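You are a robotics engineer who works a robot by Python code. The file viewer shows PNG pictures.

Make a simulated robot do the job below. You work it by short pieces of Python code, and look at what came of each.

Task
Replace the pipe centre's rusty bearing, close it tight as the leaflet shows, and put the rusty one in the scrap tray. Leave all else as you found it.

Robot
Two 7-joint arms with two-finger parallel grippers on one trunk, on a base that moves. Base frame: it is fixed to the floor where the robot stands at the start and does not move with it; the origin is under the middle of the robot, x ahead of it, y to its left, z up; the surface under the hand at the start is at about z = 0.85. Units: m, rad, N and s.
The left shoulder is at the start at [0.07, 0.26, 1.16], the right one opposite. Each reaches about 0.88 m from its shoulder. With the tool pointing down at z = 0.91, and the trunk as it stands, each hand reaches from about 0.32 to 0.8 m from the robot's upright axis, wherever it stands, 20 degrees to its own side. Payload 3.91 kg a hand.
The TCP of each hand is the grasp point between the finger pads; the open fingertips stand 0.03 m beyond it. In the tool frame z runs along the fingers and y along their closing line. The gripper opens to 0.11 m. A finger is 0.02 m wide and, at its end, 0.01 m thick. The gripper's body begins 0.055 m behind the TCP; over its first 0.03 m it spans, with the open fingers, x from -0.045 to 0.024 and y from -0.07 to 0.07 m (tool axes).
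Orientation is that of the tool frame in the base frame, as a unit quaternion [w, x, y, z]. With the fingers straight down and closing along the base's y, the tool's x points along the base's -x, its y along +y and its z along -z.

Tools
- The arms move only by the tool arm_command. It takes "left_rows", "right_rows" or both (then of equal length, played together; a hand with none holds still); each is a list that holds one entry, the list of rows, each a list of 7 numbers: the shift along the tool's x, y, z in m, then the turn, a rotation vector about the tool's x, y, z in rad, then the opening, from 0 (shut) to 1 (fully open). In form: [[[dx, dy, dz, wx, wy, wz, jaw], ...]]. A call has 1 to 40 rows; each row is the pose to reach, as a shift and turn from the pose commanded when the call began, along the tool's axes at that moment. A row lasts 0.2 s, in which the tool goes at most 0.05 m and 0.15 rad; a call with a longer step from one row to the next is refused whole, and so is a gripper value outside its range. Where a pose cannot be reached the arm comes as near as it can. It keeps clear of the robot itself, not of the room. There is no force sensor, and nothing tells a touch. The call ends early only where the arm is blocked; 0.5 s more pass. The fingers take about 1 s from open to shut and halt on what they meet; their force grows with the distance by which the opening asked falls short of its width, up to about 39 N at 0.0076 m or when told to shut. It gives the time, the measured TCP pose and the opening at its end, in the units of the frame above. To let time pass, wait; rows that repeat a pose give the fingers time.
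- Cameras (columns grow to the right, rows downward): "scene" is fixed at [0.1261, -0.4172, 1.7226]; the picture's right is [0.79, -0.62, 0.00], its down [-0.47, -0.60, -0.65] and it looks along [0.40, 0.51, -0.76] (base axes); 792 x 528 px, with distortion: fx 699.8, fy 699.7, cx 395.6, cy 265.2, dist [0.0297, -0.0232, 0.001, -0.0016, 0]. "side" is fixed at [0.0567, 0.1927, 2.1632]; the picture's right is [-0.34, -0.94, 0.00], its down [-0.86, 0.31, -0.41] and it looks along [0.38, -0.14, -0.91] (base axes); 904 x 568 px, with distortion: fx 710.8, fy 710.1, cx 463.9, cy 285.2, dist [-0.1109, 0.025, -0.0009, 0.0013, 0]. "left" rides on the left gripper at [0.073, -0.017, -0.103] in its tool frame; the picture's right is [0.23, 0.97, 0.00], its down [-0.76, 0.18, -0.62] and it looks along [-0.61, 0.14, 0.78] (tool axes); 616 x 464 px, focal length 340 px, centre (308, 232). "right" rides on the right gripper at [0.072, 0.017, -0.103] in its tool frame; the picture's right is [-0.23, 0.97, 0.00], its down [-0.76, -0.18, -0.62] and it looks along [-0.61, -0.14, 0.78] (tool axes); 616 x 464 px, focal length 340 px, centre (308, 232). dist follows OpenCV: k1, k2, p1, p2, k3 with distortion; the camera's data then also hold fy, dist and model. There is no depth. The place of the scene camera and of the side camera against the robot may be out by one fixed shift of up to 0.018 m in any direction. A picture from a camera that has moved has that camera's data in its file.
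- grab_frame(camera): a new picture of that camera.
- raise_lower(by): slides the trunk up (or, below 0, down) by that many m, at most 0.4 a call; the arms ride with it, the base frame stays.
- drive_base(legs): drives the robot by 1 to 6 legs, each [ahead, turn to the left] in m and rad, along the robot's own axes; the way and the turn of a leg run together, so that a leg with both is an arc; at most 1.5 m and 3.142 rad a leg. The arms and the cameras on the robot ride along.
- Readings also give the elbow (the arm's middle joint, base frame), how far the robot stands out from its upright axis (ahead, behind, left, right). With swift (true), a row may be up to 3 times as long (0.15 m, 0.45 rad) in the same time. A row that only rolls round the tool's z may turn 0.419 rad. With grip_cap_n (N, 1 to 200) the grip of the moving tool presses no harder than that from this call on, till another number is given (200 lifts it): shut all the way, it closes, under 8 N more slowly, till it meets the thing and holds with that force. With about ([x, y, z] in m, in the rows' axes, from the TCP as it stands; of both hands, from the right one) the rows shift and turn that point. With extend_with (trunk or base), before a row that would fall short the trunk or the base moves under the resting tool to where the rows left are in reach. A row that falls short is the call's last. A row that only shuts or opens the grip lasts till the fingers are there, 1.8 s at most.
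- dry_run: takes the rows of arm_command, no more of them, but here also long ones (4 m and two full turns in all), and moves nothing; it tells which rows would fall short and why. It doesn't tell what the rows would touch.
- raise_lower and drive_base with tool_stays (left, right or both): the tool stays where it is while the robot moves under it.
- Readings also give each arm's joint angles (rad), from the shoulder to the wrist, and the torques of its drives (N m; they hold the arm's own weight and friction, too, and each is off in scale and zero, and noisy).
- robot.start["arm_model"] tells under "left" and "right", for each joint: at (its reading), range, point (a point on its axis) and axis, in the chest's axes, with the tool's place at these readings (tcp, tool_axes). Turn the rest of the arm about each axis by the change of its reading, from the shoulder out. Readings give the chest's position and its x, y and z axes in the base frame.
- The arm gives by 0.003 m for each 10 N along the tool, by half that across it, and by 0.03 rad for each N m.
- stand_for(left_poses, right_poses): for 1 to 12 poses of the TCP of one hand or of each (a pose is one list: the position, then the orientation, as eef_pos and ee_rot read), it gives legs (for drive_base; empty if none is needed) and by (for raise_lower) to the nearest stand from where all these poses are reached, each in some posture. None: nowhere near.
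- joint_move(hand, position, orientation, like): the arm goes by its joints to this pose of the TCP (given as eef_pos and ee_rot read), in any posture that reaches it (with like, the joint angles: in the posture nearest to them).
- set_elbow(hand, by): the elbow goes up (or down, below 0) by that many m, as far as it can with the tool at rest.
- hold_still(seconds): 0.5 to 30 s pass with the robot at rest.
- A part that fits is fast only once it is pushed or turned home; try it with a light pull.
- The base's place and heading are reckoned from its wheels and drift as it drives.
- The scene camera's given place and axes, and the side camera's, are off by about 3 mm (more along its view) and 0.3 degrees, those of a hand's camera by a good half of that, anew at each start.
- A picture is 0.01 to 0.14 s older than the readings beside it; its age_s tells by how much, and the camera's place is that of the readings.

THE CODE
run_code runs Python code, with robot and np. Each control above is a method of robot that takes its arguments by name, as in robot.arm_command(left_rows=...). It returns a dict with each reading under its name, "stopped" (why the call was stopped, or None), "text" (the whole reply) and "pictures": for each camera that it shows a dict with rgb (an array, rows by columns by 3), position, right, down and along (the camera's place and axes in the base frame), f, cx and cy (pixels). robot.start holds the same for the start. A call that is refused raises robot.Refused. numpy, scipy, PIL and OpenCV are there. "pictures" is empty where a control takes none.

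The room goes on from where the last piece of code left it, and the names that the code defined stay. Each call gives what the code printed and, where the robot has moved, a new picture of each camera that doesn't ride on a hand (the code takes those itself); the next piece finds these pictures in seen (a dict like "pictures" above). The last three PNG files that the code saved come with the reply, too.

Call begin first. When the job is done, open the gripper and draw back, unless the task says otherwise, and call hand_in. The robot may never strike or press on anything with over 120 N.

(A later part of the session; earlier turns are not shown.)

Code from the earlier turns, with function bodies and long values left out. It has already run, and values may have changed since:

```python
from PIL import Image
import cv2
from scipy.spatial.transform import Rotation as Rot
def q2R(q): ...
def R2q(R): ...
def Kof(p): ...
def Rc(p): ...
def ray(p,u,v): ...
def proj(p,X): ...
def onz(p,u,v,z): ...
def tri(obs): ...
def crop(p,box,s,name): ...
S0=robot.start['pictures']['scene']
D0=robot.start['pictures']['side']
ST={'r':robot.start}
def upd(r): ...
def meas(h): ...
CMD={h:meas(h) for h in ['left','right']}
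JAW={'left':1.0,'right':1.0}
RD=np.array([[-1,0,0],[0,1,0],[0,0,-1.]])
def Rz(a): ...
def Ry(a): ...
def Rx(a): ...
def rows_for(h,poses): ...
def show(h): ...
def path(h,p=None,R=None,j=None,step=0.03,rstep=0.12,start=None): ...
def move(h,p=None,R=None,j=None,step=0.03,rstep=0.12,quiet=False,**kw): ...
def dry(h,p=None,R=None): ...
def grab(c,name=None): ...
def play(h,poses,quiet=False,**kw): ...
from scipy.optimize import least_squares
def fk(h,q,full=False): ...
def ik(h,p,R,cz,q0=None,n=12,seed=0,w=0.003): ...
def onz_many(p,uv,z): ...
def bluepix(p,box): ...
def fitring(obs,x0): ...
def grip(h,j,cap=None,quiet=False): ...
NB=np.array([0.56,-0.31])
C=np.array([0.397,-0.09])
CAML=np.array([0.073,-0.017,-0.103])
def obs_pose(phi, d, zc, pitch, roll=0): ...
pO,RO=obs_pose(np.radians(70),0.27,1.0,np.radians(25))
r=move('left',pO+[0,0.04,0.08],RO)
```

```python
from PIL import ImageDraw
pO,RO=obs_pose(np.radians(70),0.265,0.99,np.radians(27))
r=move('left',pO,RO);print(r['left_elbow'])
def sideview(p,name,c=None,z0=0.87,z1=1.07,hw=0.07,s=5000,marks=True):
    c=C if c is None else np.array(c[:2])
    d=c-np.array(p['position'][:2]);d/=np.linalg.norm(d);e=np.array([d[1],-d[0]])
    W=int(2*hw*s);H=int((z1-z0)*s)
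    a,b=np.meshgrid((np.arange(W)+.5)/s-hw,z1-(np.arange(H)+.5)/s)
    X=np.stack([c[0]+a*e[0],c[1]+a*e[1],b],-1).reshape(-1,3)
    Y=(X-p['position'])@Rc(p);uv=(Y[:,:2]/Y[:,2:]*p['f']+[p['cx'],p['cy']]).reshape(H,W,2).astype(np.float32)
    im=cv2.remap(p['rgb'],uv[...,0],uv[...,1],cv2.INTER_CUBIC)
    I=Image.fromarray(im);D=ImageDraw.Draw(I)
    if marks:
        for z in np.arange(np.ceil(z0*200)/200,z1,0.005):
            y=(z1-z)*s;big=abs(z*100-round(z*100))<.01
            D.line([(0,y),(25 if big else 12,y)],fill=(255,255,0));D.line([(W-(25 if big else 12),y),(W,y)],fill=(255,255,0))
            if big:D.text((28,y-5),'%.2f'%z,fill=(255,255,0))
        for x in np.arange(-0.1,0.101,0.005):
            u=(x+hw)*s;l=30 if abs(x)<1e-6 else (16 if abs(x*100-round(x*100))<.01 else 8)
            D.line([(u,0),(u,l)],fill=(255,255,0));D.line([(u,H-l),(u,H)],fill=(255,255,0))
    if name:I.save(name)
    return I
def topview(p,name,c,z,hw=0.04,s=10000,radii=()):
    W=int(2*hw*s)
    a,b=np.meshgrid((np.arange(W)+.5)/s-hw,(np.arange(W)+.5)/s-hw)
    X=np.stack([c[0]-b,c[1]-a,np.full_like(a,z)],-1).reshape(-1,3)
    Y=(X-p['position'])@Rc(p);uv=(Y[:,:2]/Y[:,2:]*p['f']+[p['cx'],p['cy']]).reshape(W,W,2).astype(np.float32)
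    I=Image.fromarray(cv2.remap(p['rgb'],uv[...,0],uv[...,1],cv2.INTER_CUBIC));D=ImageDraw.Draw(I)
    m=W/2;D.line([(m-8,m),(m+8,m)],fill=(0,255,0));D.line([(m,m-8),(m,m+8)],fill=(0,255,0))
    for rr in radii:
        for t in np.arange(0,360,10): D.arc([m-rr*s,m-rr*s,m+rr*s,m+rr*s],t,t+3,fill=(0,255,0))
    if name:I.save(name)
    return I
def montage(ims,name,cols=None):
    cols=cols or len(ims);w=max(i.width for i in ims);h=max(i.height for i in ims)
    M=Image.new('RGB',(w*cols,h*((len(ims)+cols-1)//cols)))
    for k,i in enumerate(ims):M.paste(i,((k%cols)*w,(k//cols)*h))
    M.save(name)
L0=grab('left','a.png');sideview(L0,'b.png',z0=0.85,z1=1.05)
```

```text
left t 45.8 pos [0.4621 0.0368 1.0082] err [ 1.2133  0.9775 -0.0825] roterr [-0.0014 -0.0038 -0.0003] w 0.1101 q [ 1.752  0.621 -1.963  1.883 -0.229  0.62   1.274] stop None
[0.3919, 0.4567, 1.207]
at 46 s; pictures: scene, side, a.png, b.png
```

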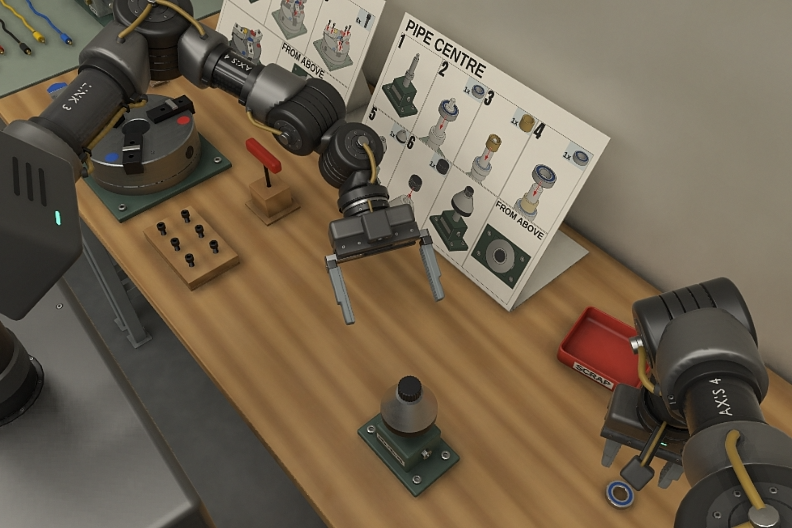

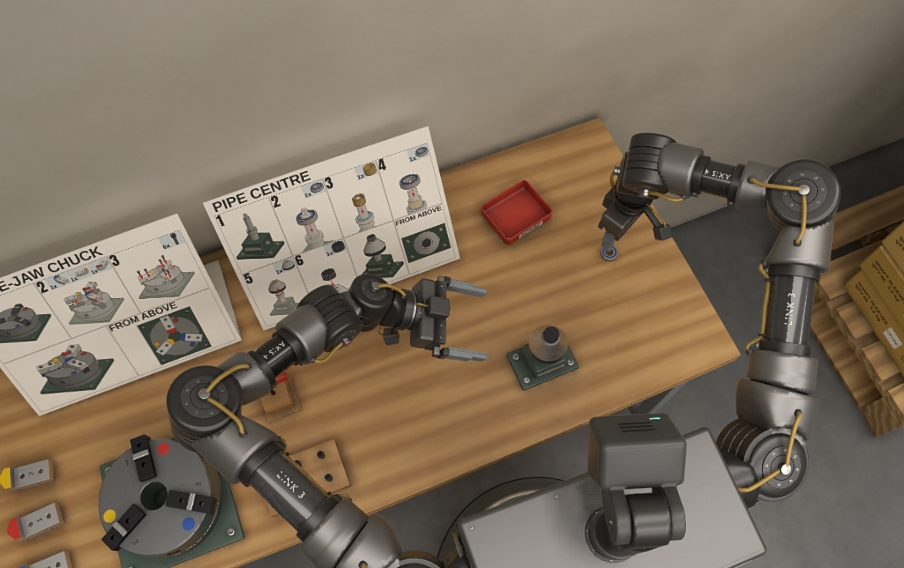

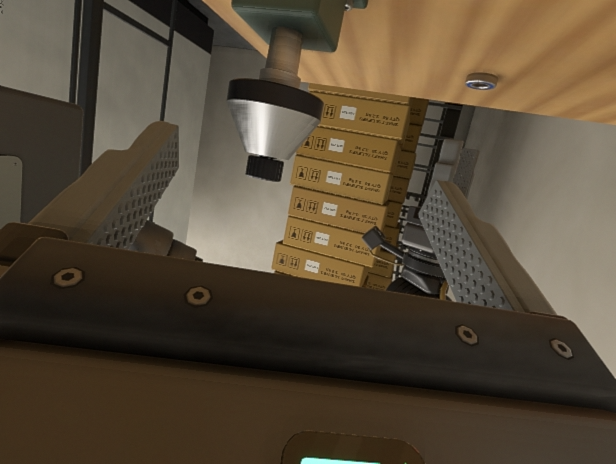

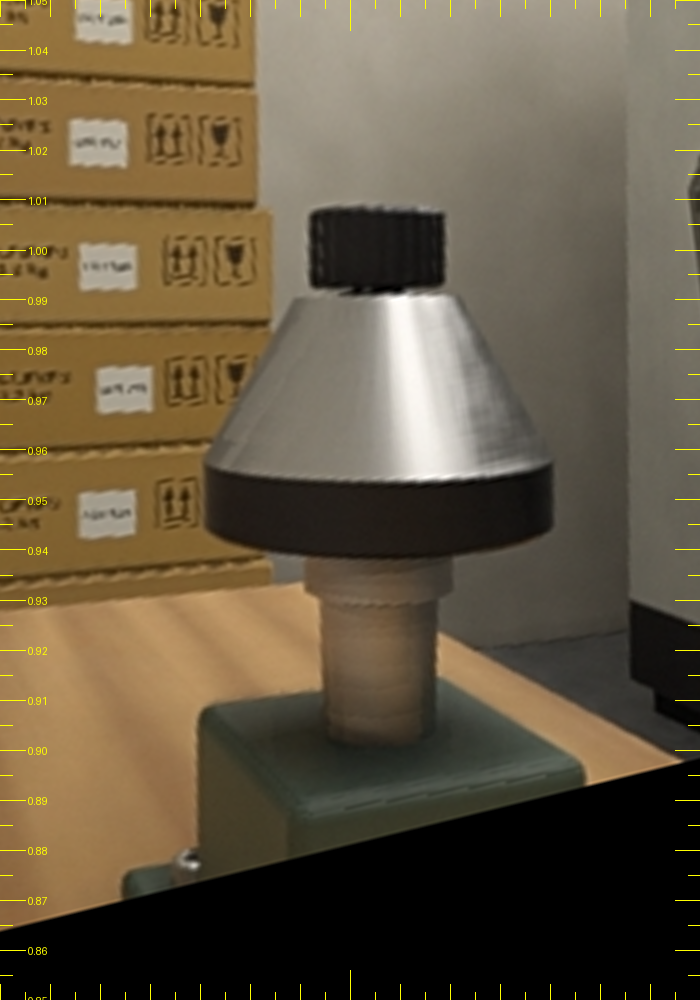

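```python
C=np.array([0.392,-0.088])
r=move('right',[0.54,-0.28,1.06],Rz(0.8)@RD)
r=move('right',[*C,1.06],Rz(1.2)@RD,j=0.6)
r=move('right',[*C,1.05])
V=[]
for y in [0.8,0.8+np.pi/2,0.8+np.pi,0.8+1.5*np.pi]:
    r=move('right',R=Rz(y)@RD,rstep=0.3);V.append(grab('right'))
montage([topview(p,None,C,1.008,hw=0.03,s=9000,radii=[0.0135]) for p in V],'a.png',2)
sideview(grab('left'),'b.png')
```

```text
right t 47.1 pos [ 0.5401 -0.2782  1.0605] err [0.1 1.8 0.5] roterr [-0.0021 -0.0052 -0.0033] w 0.055 q [ 2.224  0.532 -2.122  1.698 -1.314  0.515  1.852] stop None
right t 49.4 pos [ 0.392  -0.0848  1.0589] err [ 0.   3.2 -1.1] roterr [-0.0028  0.0005 -0.0018] w 0.066 q [ 2.257  0.236 -1.827  2.161 -1.114  0.504  2.325] stop None
right t 50.0 pos [ 0.3932 -0.0863  1.0484] err [ 1.2  1.7 -1.6] roterr [-0.0011  0.0017 -0.0035] w 0.066 q [ 2.236  0.234 -1.836  2.169 -1.11   0.476  2.328] stop None
right t 50.9 pos [ 0.3933 -0.0864  1.0484] err [ 1.3  1.6 -1.6] roterr [ 0.0011  0.0026 -0.0033] w 0.066 q [ 2.218  0.241 -1.813  2.168 -1.14   0.475  2.724] stop None
right t 52.6 pos [ 0.3935 -0.0859  1.0485] err [ 1.5  2.1 -1.5] roterr [-0.0041  0.006  -0.0025] w 0.066 q [ 2.264  0.227 -1.871  2.166 -1.073  0.487  1.155] stop None
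right t 54.4 pos [ 0.3928 -0.0859  1.0487] err [ 0.8  2.1 -1.3] roterr [-0.0045  0.0003 -0.0033] w 0.066 q [ 2.293  0.215 -1.915  2.171 -1.025  0.485 -0.405] stop None
right t 56.1 pos [ 0.3927 -0.0861  1.0492] err [ 0.7  1.9 -0.8] roterr [-0.0004 -0.0063  0.002 ] w 0.066 q [ 2.337  0.204 -1.97   2.178 -0.955  0.487 -1.97 ] stop None
at 56 s; pictures: scene, side, a.png, b.png
```

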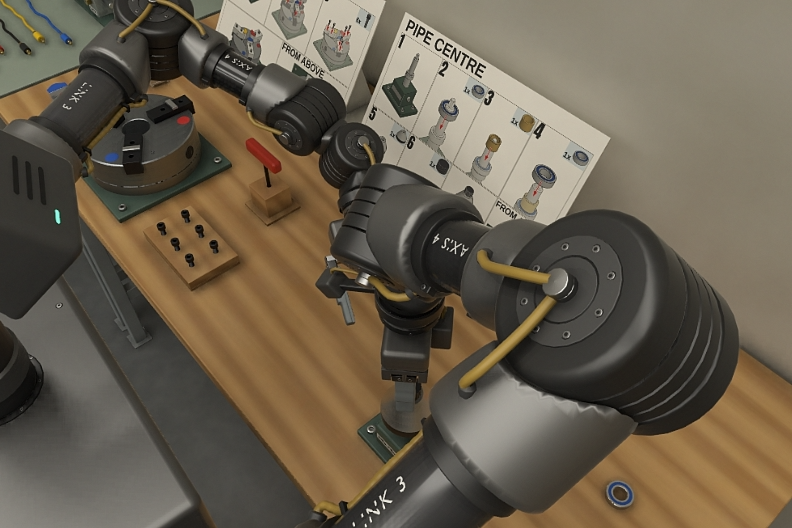

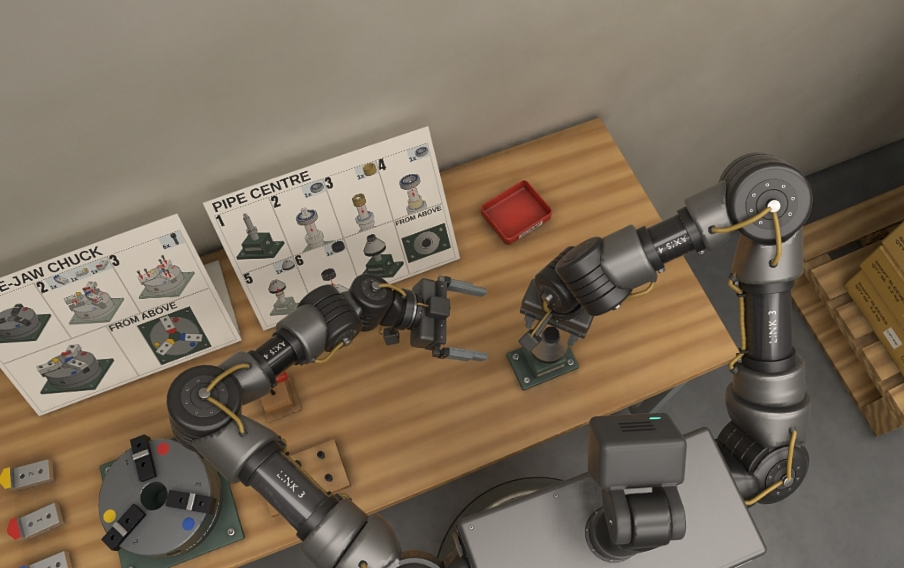

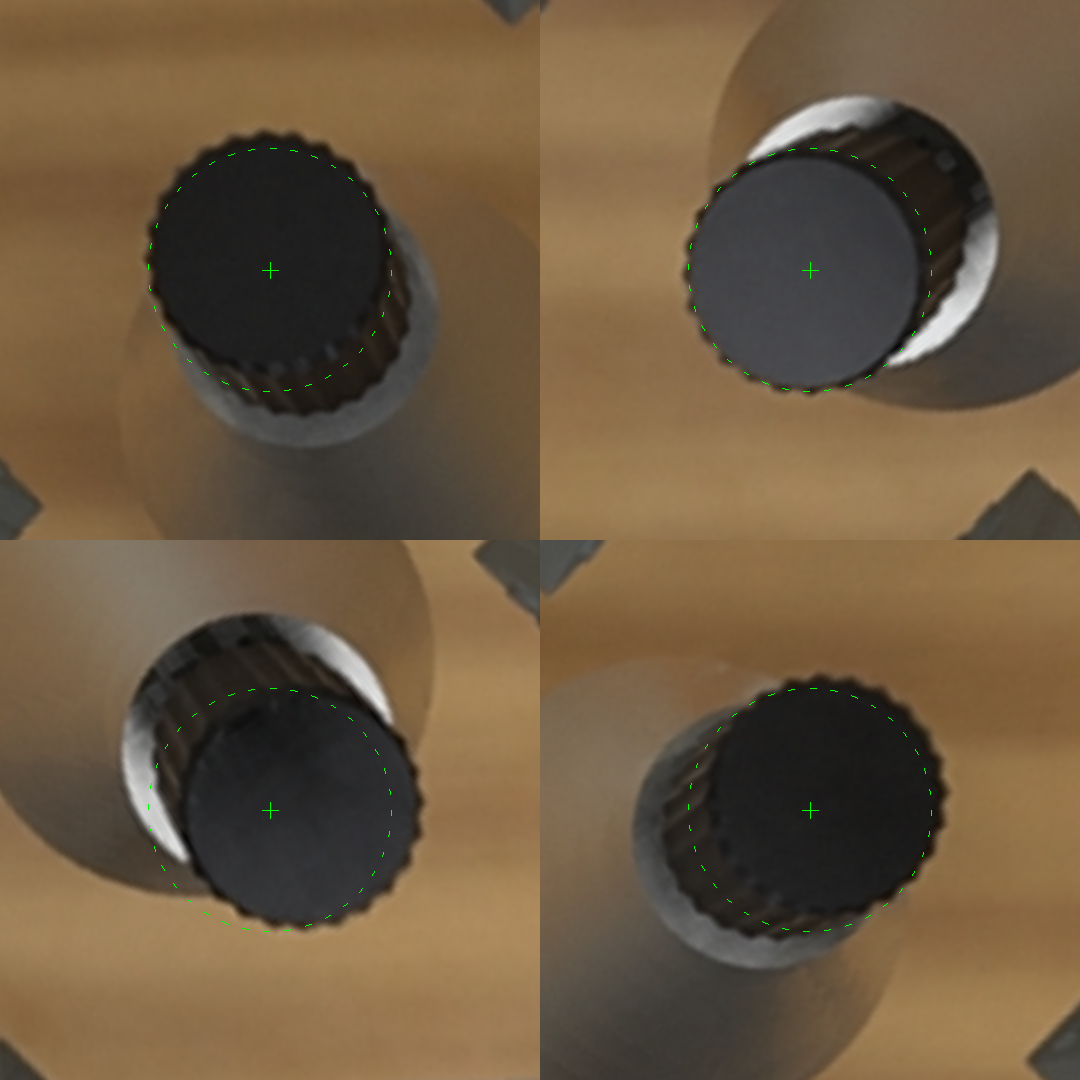

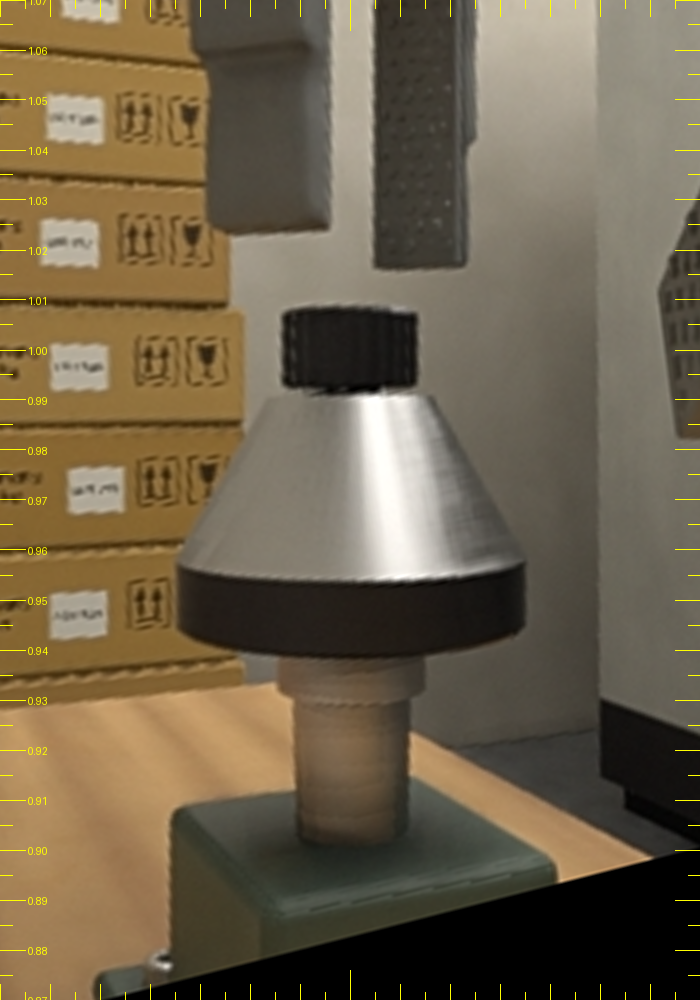

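```python
from scipy.ndimage import map_coordinates
g=grab('right');pm,Rm=meas('right')
CT=Rm.T@(np.array(g['position'])-pm);CR=Rm.T@Rc(g)
print(CT,CR.T)
def camat(p,pose):
    q=dict(p);P,R=pose;q['position']=P+R@CT;M=R@CR;q['right'],q['down'],q['along']=M.T;return q
def rimfit(p,c,z,r,a0,a1,w=0.004,sign=1,chan=None,n=60,fixr=False,it=2):
    # edge points along radial lines (angles relative to direction away from the camera); returns centre,radius
    im=p['rgb'].astype(float);im=im.mean(2) if chan is None else im@np.array(chan)
    c=np.array(c[:2],float)
    for k in range(it):
        d=c-p['position'][:2];b=np.arctan2(d[1],d[0]);pts=[]
        for a in b+np.radians(np.linspace(a0,a1,n)):
            rr=np.linspace(r-w,r+w,81);X=np.c_[c[0]+rr*np.cos(a),c[1]+rr*np.sin(a),np.full(81,z)]
            uv=proj(p,X);v=map_coordinates(im,[uv[:,1],uv[:,0]],order=3,mode='nearest',prefilter=False)
            gr=np.gradient(v)*sign if sign else np.abs(np.gradient(v))
            pts.append(X[np.argmax(gr),:2])
        pts=np.array(pts)
        o=least_squares(lambda x:(np.linalg.norm(pts-x[:2],axis=1)-(r if fixr else x[2]))*1000,[*c,r],loss='soft_l1',f_scale=0.2,x_scale=1e-3)
        c=o.x[:2];r=r if fixr else o.x[2];w=max(w*0.5,0.0008)
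    return np.array([*c,r]),np.median(np.abs(o.fun))
yaws=[0.8,0.8+np.pi/2,0.8+np.pi,0.8+1.5*np.pi]
for mode in ['meas','cmd']:
    E=[]
    for p,y in zip(V,yaws):
        q=p if mode=='meas' else camat(p,(np.array([*C,1.05]),Rz(y)@RD))
        e,s=rimfit(q,[0.3925,-0.090],1.008 if mode=='meas' else 1.009,0.0135,-80,80,w=0.005,fixr=True);E.append(e[:2])
    E=np.array(E);m=E.mean(0);T=np.array([Rz(-y)[:2,:2]@(e-m) for e,y in zip(E,yaws)])
    print(mode,m,'\n',T*1000)
```

```text
[ 0.072   0.0171 -0.1011] [[-0.229   0.9734 -0.0006]
 [-0.7623 -0.1797 -0.6218]
 [-0.6054 -0.1419  0.7832]]
meas [ 0.3928 -0.0891] 
 [[ 1.4636  0.1291]
 [ 1.7656 -0.4469]
 [ 1.9797  1.2225]
 [ 0.6722  0.0692]]
cmd [ 0.3919 -0.091 ] 
 [[0.8639 0.093 ]
 [0.8424 0.2844]
 [0.6249 0.4533]
 [0.482  0.0454]]
at 56 s; pictures: none, as the robot has not moved
```

```python
C=np.array([0.3919,-0.0910])
YAW={'right':0.8+1.5*np.pi}
def spin(y,p=None,j=None,rstep=0.35,quiet=False,**kw):
    # pure roll about the vertical from YAW to y, in calls of less than pi
    h='right';y0=YAW[h];p0=CMD[h][0].copy();p=p0 if p is None else np.array(p,float);j=JAW[h] if j is None else j
    k=max(1,int(np.ceil(abs(y-y0)/2.95)))
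    for i in range(1,k+1):
        yi=y0+(y-y0)*i/k
        r=move(h,p0+(p-p0)*i/k,Rz(yi)@RD,j,rstep=rstep,quiet=quiet or i<k,**kw)
        YAW[h]=yi
        if r['stopped']:break
    return r
def tq(): return np.array(ST['r']['right_joint torques'])
def rcam(): return camat(grab('right'),CMD['right'])
r=move('right',[*C,1.05],j=0.42)
r=spin(0.75)
r=move('right',[*C,1.0255],step=0.01)
a=sideview(grab('left'),None,z0=0.93,z1=1.05,hw=0.05)
r=grip('right',0,cap=200);print(tq())
b=sideview(grab('left'),None,z0=0.93,z1=1.05,hw=0.05)
montage([a,b],'a.png');grab('right','b.png');
```

```text
right t 56.9 pos [ 0.3932 -0.0891  1.0481] err [ 1.3  1.9 -1.9] roterr [ 0.0003 -0.0045  0.002 ] w 0.0479 q [ 2.337  0.211 -1.972  2.183 -0.956  0.483 -1.974] stop None
right t 60.8 pos [ 0.3927 -0.0892  1.0485] err [ 0.8  1.8 -1.5] roterr [-0.0011 -0.0026 -0.0009] w 0.046 q [ 2.236  0.243 -1.829  2.176 -1.121  0.476  2.777] stop None
right t 61.8 pos [ 0.3936 -0.0894  1.025 ] err [ 1.7  1.6 -0.5] roterr [-0.003  -0.0033  0.0017] w 0.046 q [ 2.183  0.232 -1.85   2.194 -1.115  0.407  2.791] stop None
right t 62.7 pos [ 0.3938 -0.0894  1.0248] err [ 1.9  1.6 -0.7] roterr [-0.0037 -0.0015  0.0017] w 0.0259 q [ 2.183  0.23  -1.852  2.192 -1.115  0.407  2.787] stop None
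[15.72  1.41  7.43 -2.12 -0.14  0.02  0.09]
at 63 s; pictures: scene, side, a.png, b.png
```

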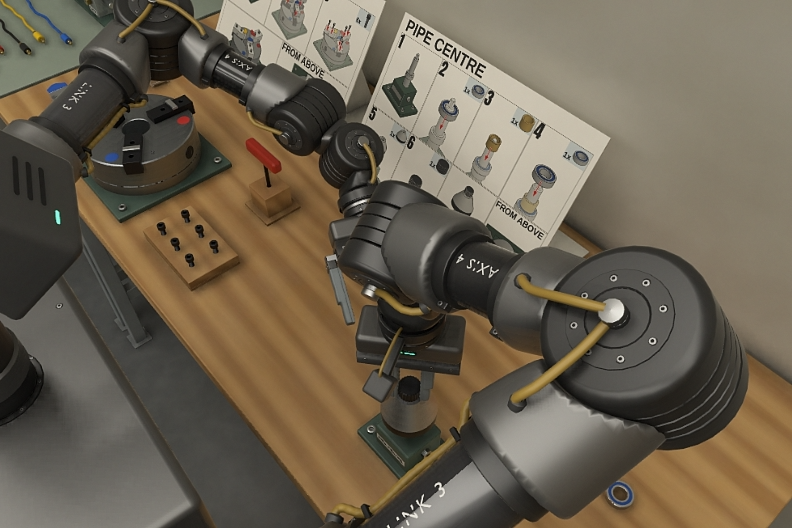

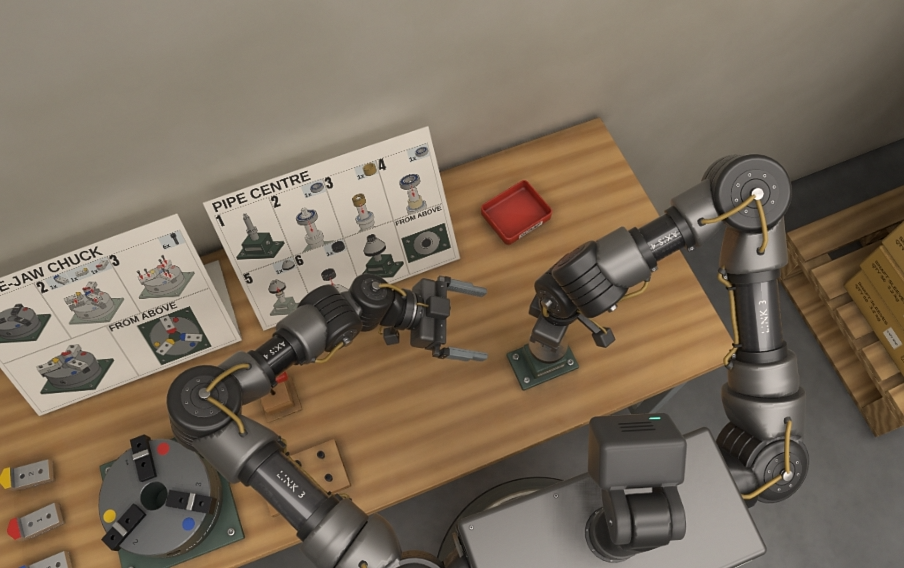

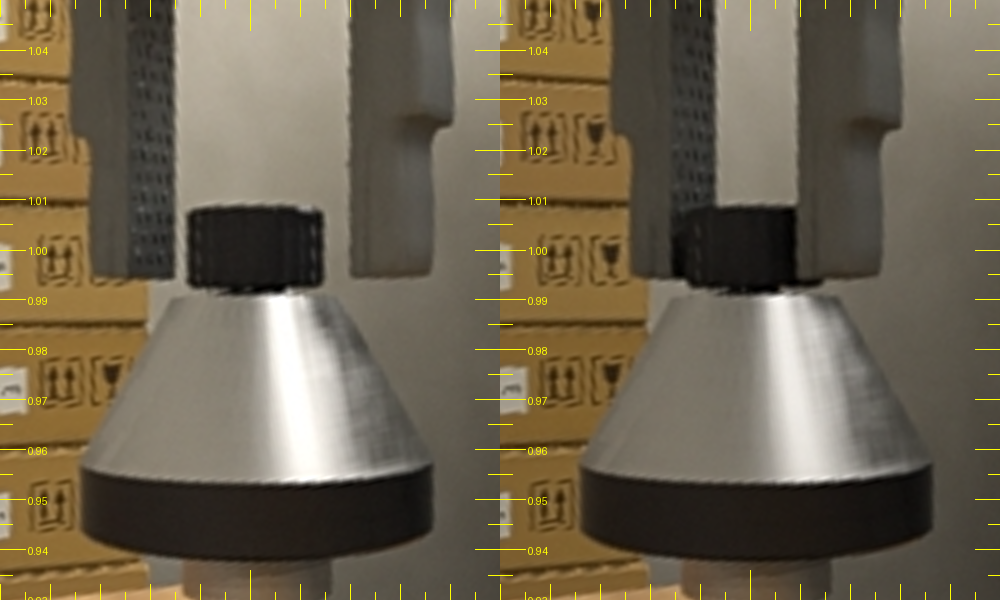

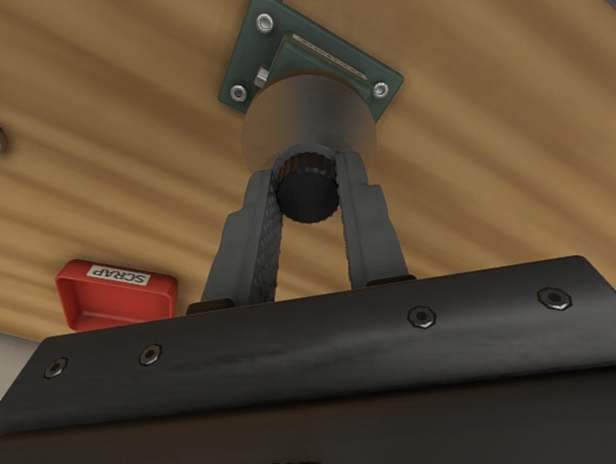

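```python
ims=[]
def capcrop(p): return Image.fromarray(p['rgb']).crop((258,135,358,235)).resize((400,400),Image.BICUBIC).point(lambda v:min(255,int(255*(v/255)**0.6)))
ims.append(capcrop(grab('right')))
for y in [0.77,0.79,0.82,0.86,0.92,1.0,1.1,1.3]:
    r=spin(y,quiet=True);p,R=meas('right')
    print(y,tq(),'lag',Rot.from_matrix(R@CMD['right'][1].T).as_rotvec()[2],p,r['right_gripper_width'])
    ims.append(capcrop(grab('right')))
montage(ims,'a.png',3)
```

```text
0.77 [15.31  1.63  7.08 -2.8  -0.25 -0.03 -0.03] lag -0.00564524358917767 [ 0.3939 -0.0894  1.0248] 0.0259
0.79 [15.65  0.51  8.09 -1.95  0.3   0.19 -0.16] lag -0.00856841247257724 [ 0.3939 -0.0893  1.0248] 0.0259
0.82 [15.45  0.42  8.23 -1.71  0.39  0.18 -0.23] lag -0.011792869587738782 [ 0.3937 -0.0895  1.0248] 0.0259
0.86 [15.13  1.42  7.73 -2.49  0.04  0.08 -0.31] lag -0.010552626889621596 [ 0.3938 -0.0895  1.0248] 0.0256
0.92 [15.13  1.26  7.85 -2.38  0.47  0.24 -0.28] lag -0.008804601378337851 [ 0.3938 -0.0894  1.0248] 0.0256
1.0 [14.95  1.02  7.89 -1.81  0.5   0.27 -0.21] lag -0.01184620691665117 [ 0.3938 -0.0894  1.0248] 0.0256
1.1 [16.17  1.62  7.77 -2.12 -0.05 -0.07 -0.19] lag -0.008873021401656377 [ 0.3938 -0.0895  1.0248] 0.0256
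1.3 [15.05  1.4   7.51 -3.06 -0.26  0.04  0.04] lag -0.0029978637469892807 [ 0.3938 -0.0895  1.0249] 0.0256
at 67 s; pictures: scene, side, a.png
```

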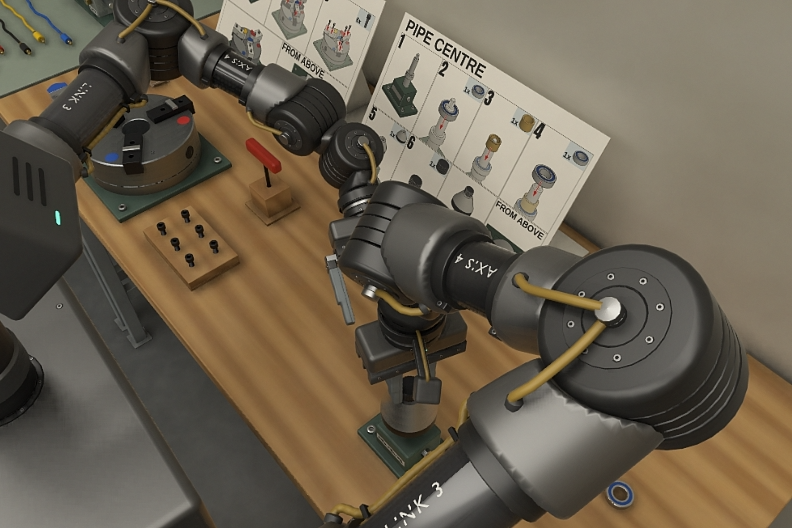

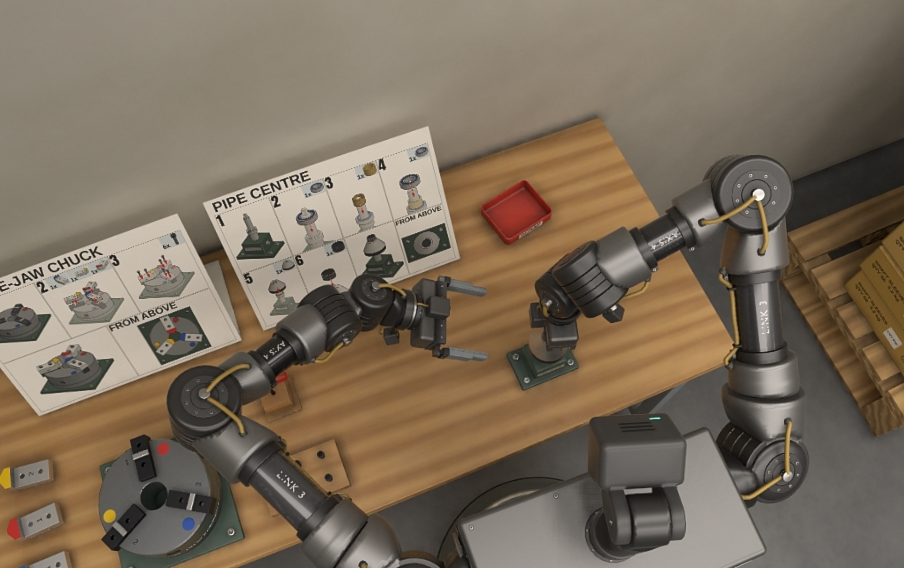

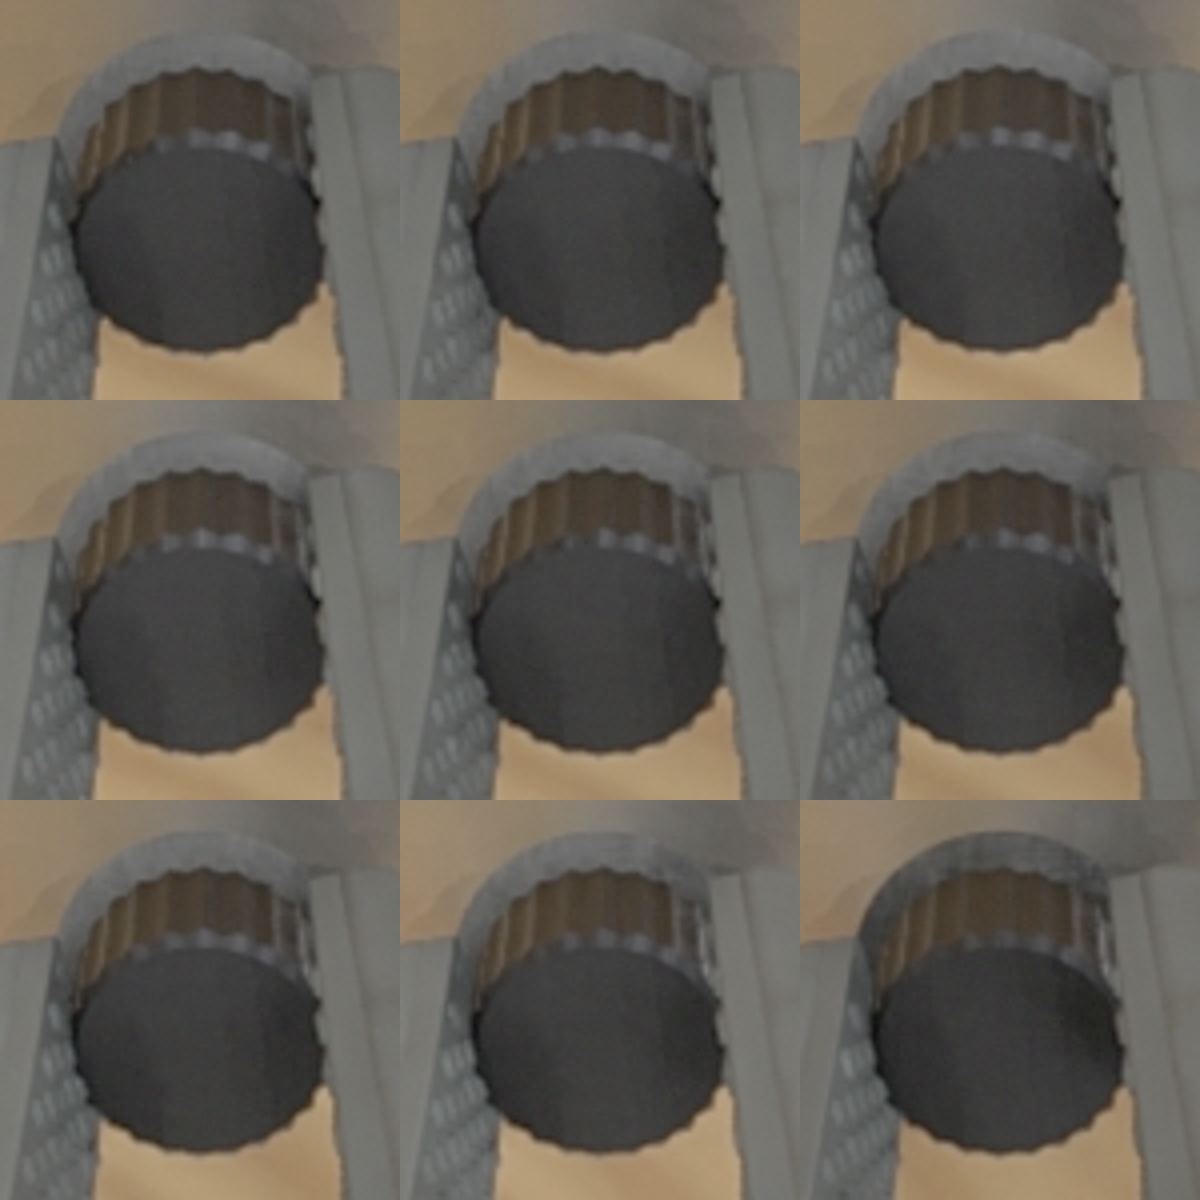

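```python
TURN=1.3-0.75
z=1.0255
for y in [2.3,3.3,4.3,5.3,6.25]:
    dz=0.0015*(y-YAW['right'])/(2*np.pi);TURN+=y-YAW['right'];z+=dz
    r=spin(y,[*C,z],rstep=0.14,quiet=True);p,R=meas('right')
    print(y,z,tq(),'lag',round(Rot.from_matrix(R@CMD['right'][1].T).as_rotvec()[2],4),p,r['right_gripper_width'])
r=grip('right',0.4)
sideview(grab('left'),'a.png',z0=0.93,z1=1.05,hw=0.05,s=8000);
```

```text
2.3 1.0257387324146379 [14.74  1.96  7.56 -2.49  0.15  0.12  0.03] lag -0.0034 [ 0.3939 -0.0895  1.0251] 0.0256
3.3 1.0259774648292757 [14.69  2.76  7.1  -2.62 -0.25 -0.14  0.01] lag -0.0023 [ 0.394  -0.0895  1.0254] 0.0256
4.3 1.0262161972439134 [15.34  1.36  7.01 -2.77 -0.25  0.03  0.  ] lag 0.0021 [ 0.3938 -0.0891  1.026 ] 0.0256
5.3 1.0264549296585512 [14.43  2.51  6.79 -2.86  0.01  0.08  0.03] lag 0.0004 [ 0.3938 -0.0891  1.0262] 0.0256
6.25 1.0266817254524572 [15.06  2.12  6.68 -3.28 -0.24  0.08 -0.05] lag -0.0028 [ 0.3937 -0.0891  1.0265] 0.0256
right t 76.9 pos [ 0.3939 -0.0891  1.0263] err [ 2.      1.9    -0.3817] roterr [-0.002   0.     -0.0028] w 0.0444 q [ 2.29   0.197 -1.998  2.196 -0.944  0.424 -2.7  ] stop None
at 77 s; pictures: scene, side, a.png
```

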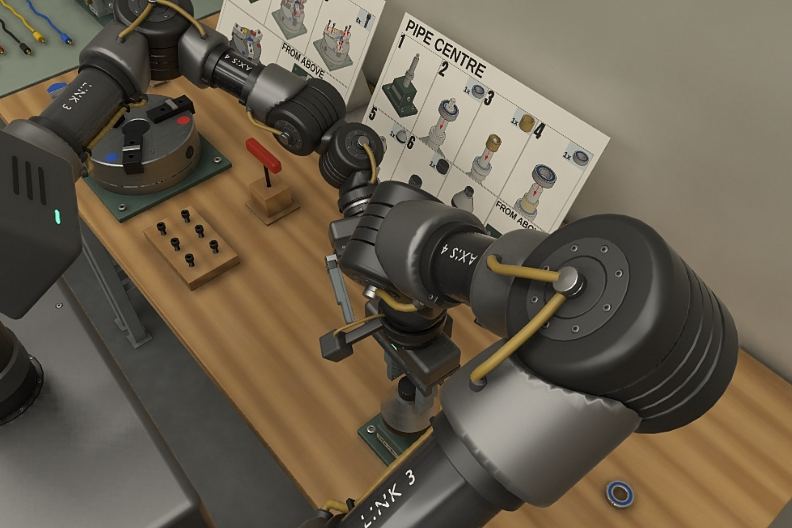

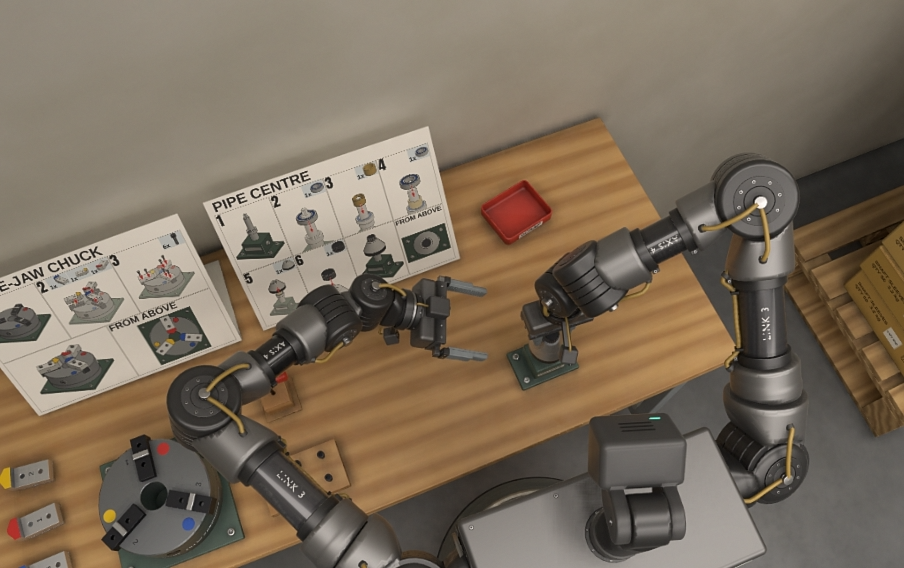

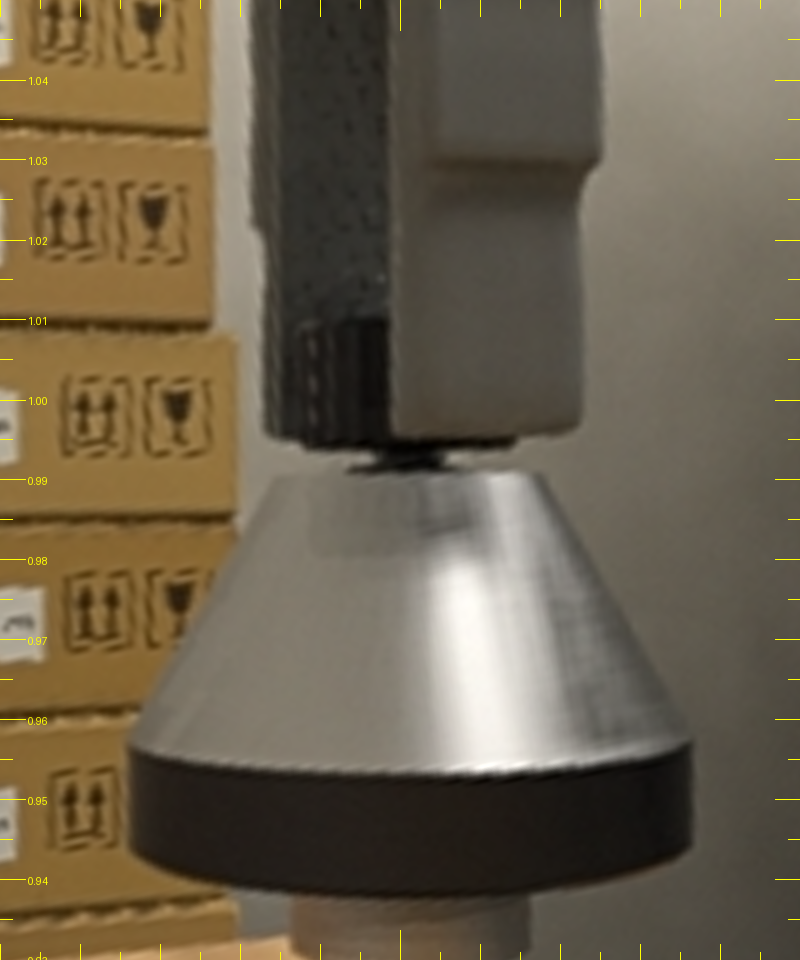

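```python
def stroke_out(z,pitch=0.0016,bias=0.001):
    global TURN
    r=spin(0.75,[*C,z],rstep=0.4,quiet=True)
    a=sideview(grab('left'),None,z0=0.97,z1=1.05,hw=0.04,s=8000)
    r=grip('right',0)
    zm0=meas('right')[0][2];T0=TURN
    for y in [1.5,2.3,3.1,3.9,4.7,5.5,6.25]:
        dz=pitch*(y-YAW['right'])/(2*np.pi);TURN+=y-YAW['right'];z+=dz
        r=spin(y,[*C,z+bias],rstep=0.2,quiet=True);p,R=meas('right')
        print('turn %.2f zc %.4f dz %.1f'%(TURN,z+bias,(p[2]-z)*1000),tq(),p,r['right_gripper_width'])
    r=move('right',[*C,z+0.002])
    return z,a
z,a=stroke_out(1.027)
b=sideview(grab('left'),None,z0=0.97,z1=1.05,hw=0.04,s=8000);montage([a,b],'a.png')
```

```text
right t 81.5 pos [ 0.3936 -0.0882  1.0267] err [ 1.7  2.8 -0.3] roterr [-0.003  -0.0033 -0.0027] w 0.026 q [ 2.185  0.232 -1.85   2.194 -1.115  0.408  2.793] stop None
turn 6.25 zc 1.0282 dz -0.3 [15.66  1.81  8.2  -3.04  0.32  0.23  0.05] [ 0.3936 -0.0883  1.0269] 0.026
turn 7.05 zc 1.0284 dz -0.3 [16.63  2.19  7.99 -3.23 -0.32 -0.23  0.02] [ 0.3937 -0.0883  1.0271] 0.026
turn 7.85 zc 1.0286 dz -1.0 [17.27  1.66  7.75 -3.28 -0.45 -0.35  0.13] [ 0.3926 -0.0908  1.0266] 0.026
turn 8.65 zc 1.0288 dz -1.0 [17.78  3.47  8.48 -3.39 -0.54 -0.07  0.08] [ 0.3926 -0.0908  1.0268] 0.026
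turn 9.45 zc 1.0290 dz -1.0 [16.14  2.77  7.33 -3.7  -0.26 -0.16  0.08] [ 0.3926 -0.0907  1.027 ] 0.026
turn 10.25 zc 1.0292 dz -1.1 [17.59  3.27  7.82 -3.98 -0.34 -0.39  0.07] [ 0.3937 -0.0887  1.0271] 0.026
turn 11.00 zc 1.0294 dz -1.1 [17.78  3.18  7.62 -3.96 -0.57 -0.37  0.02] [ 0.3937 -0.0888  1.0273] 0.026
right t 90.8 pos [ 0.3937 -0.0887  1.0273] err [ 1.8     2.3    -3.1006] roterr [ 0.      0.     -0.0028] w 0.026 q [ 2.302  0.197 -2.004  2.194 -0.934  0.433 -2.702] stop None
at 91 s; pictures: scene, side, a.png
```

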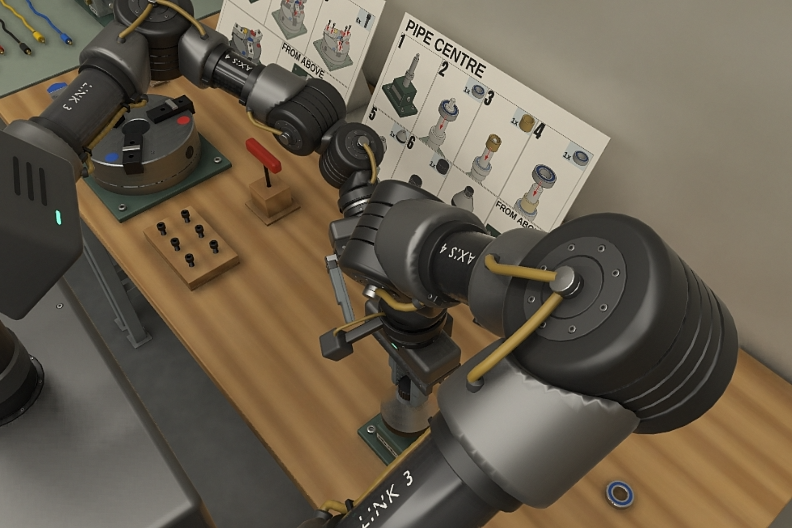

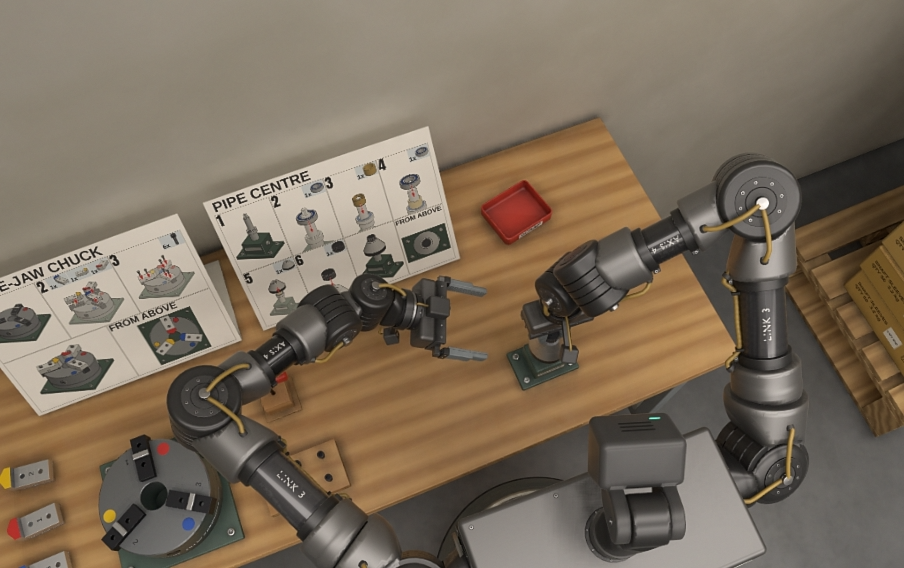

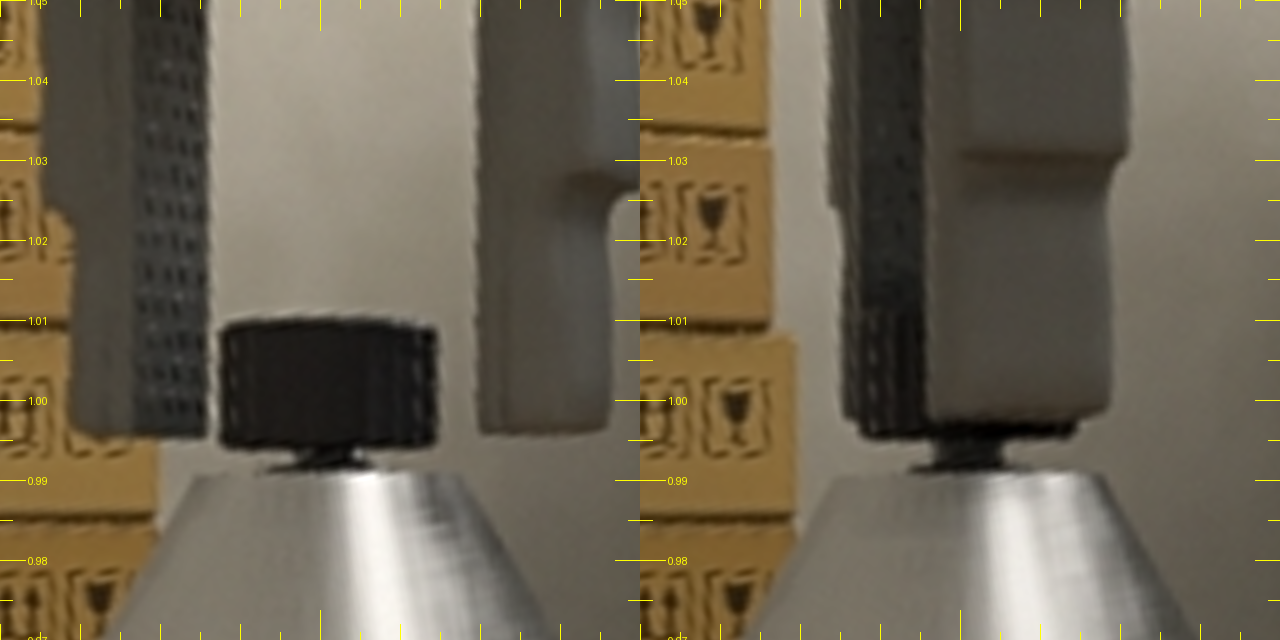

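```python
def stroke_out(z,pitch=0.0015,bias=0.001):
    global TURN
    r=move('right',[*C,z],quiet=True);r=grip('right',0.4,quiet=True)
    r=spin(0.75,[*C,z],rstep=0.4,quiet=True)
    a=sideview(grab('left'),None,z0=0.97,z1=1.05,hw=0.04,s=8000)
    r=grip('right',0)
    for y in [1.5,2.3,3.1,3.9,4.7,5.5,6.25]:
        dz=pitch*(y-YAW['right'])/(2*np.pi);TURN+=y-YAW['right'];z+=dz
        r=spin(y,[*C,z+bias],rstep=0.2,quiet=True);p,R=meas('right')
        print('turn %.2f zc %.4f dz %.1f'%(TURN,z+bias,(p[2]-z)*1000),tq(),p,r['right_gripper_width'])
    r=move('right',[*C,z+0.002]);print(tq())
    return z,a
z,a=stroke_out(z)
b=sideview(grab('left'),None,z0=0.97,z1=1.05,hw=0.04,s=8000);montage([a,b],'a.png')
```

```text
right t 97.8 pos [ 0.3937 -0.0898  1.0278] err [ 1.8     1.2    -0.6006] roterr [-0.0056 -0.0022 -0.0001] w 0.0257 q [ 2.192  0.232 -1.855  2.19  -1.108  0.415  2.786] stop None
turn 11.75 zc 1.0296 dz -0.6 [16.12  1.61  8.28 -2.71  0.08  0.08  0.02] [ 0.3938 -0.0899  1.028 ] 0.0257
turn 12.55 zc 1.0298 dz -0.6 [18.21  3.11  8.48 -3.64 -0.56 -0.1   0.13] [ 0.394  -0.0899  1.0282] 0.0257
turn 13.35 zc 1.0300 dz -0.6 [18.18  3.01  8.07 -3.72 -0.47 -0.3   0.02] [ 0.3941 -0.0898  1.0284] 0.0257
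turn 14.15 zc 1.0302 dz -1.9 [16.61  2.99  7.91 -3.2  -0.55  0.    0.03] [ 0.3941 -0.0893  1.0273] 0.0257
turn 14.95 zc 1.0303 dz -1.8 [17.54  2.44  8.2  -3.57 -0.62 -0.45  0.04] [ 0.394  -0.0892  1.0275] 0.0257
turn 15.75 zc 1.0305 dz -1.8 [17.09  3.3   7.57 -3.93 -0.36 -0.38  0.07] [ 0.3939 -0.0892  1.0277] 0.0257
turn 16.50 zc 1.0307 dz -0.2 [16.59  3.68  7.46 -4.17 -0.42 -0.25  0.  ] [ 0.392  -0.0884  1.0295] 0.0257
right t 106.8 pos [ 0.392  -0.0884  1.0295] err [ 0.1     2.6    -2.2136] roterr [-0.002   0.002  -0.0008] w 0.0257 q [ 2.3    0.197 -2.002  2.196 -0.937  0.433 -2.702] stop None
[18.76  4.02  8.46 -4.67 -0.58 -0.29  0.13]
at 107 s; pictures: scene, side, a.png
```

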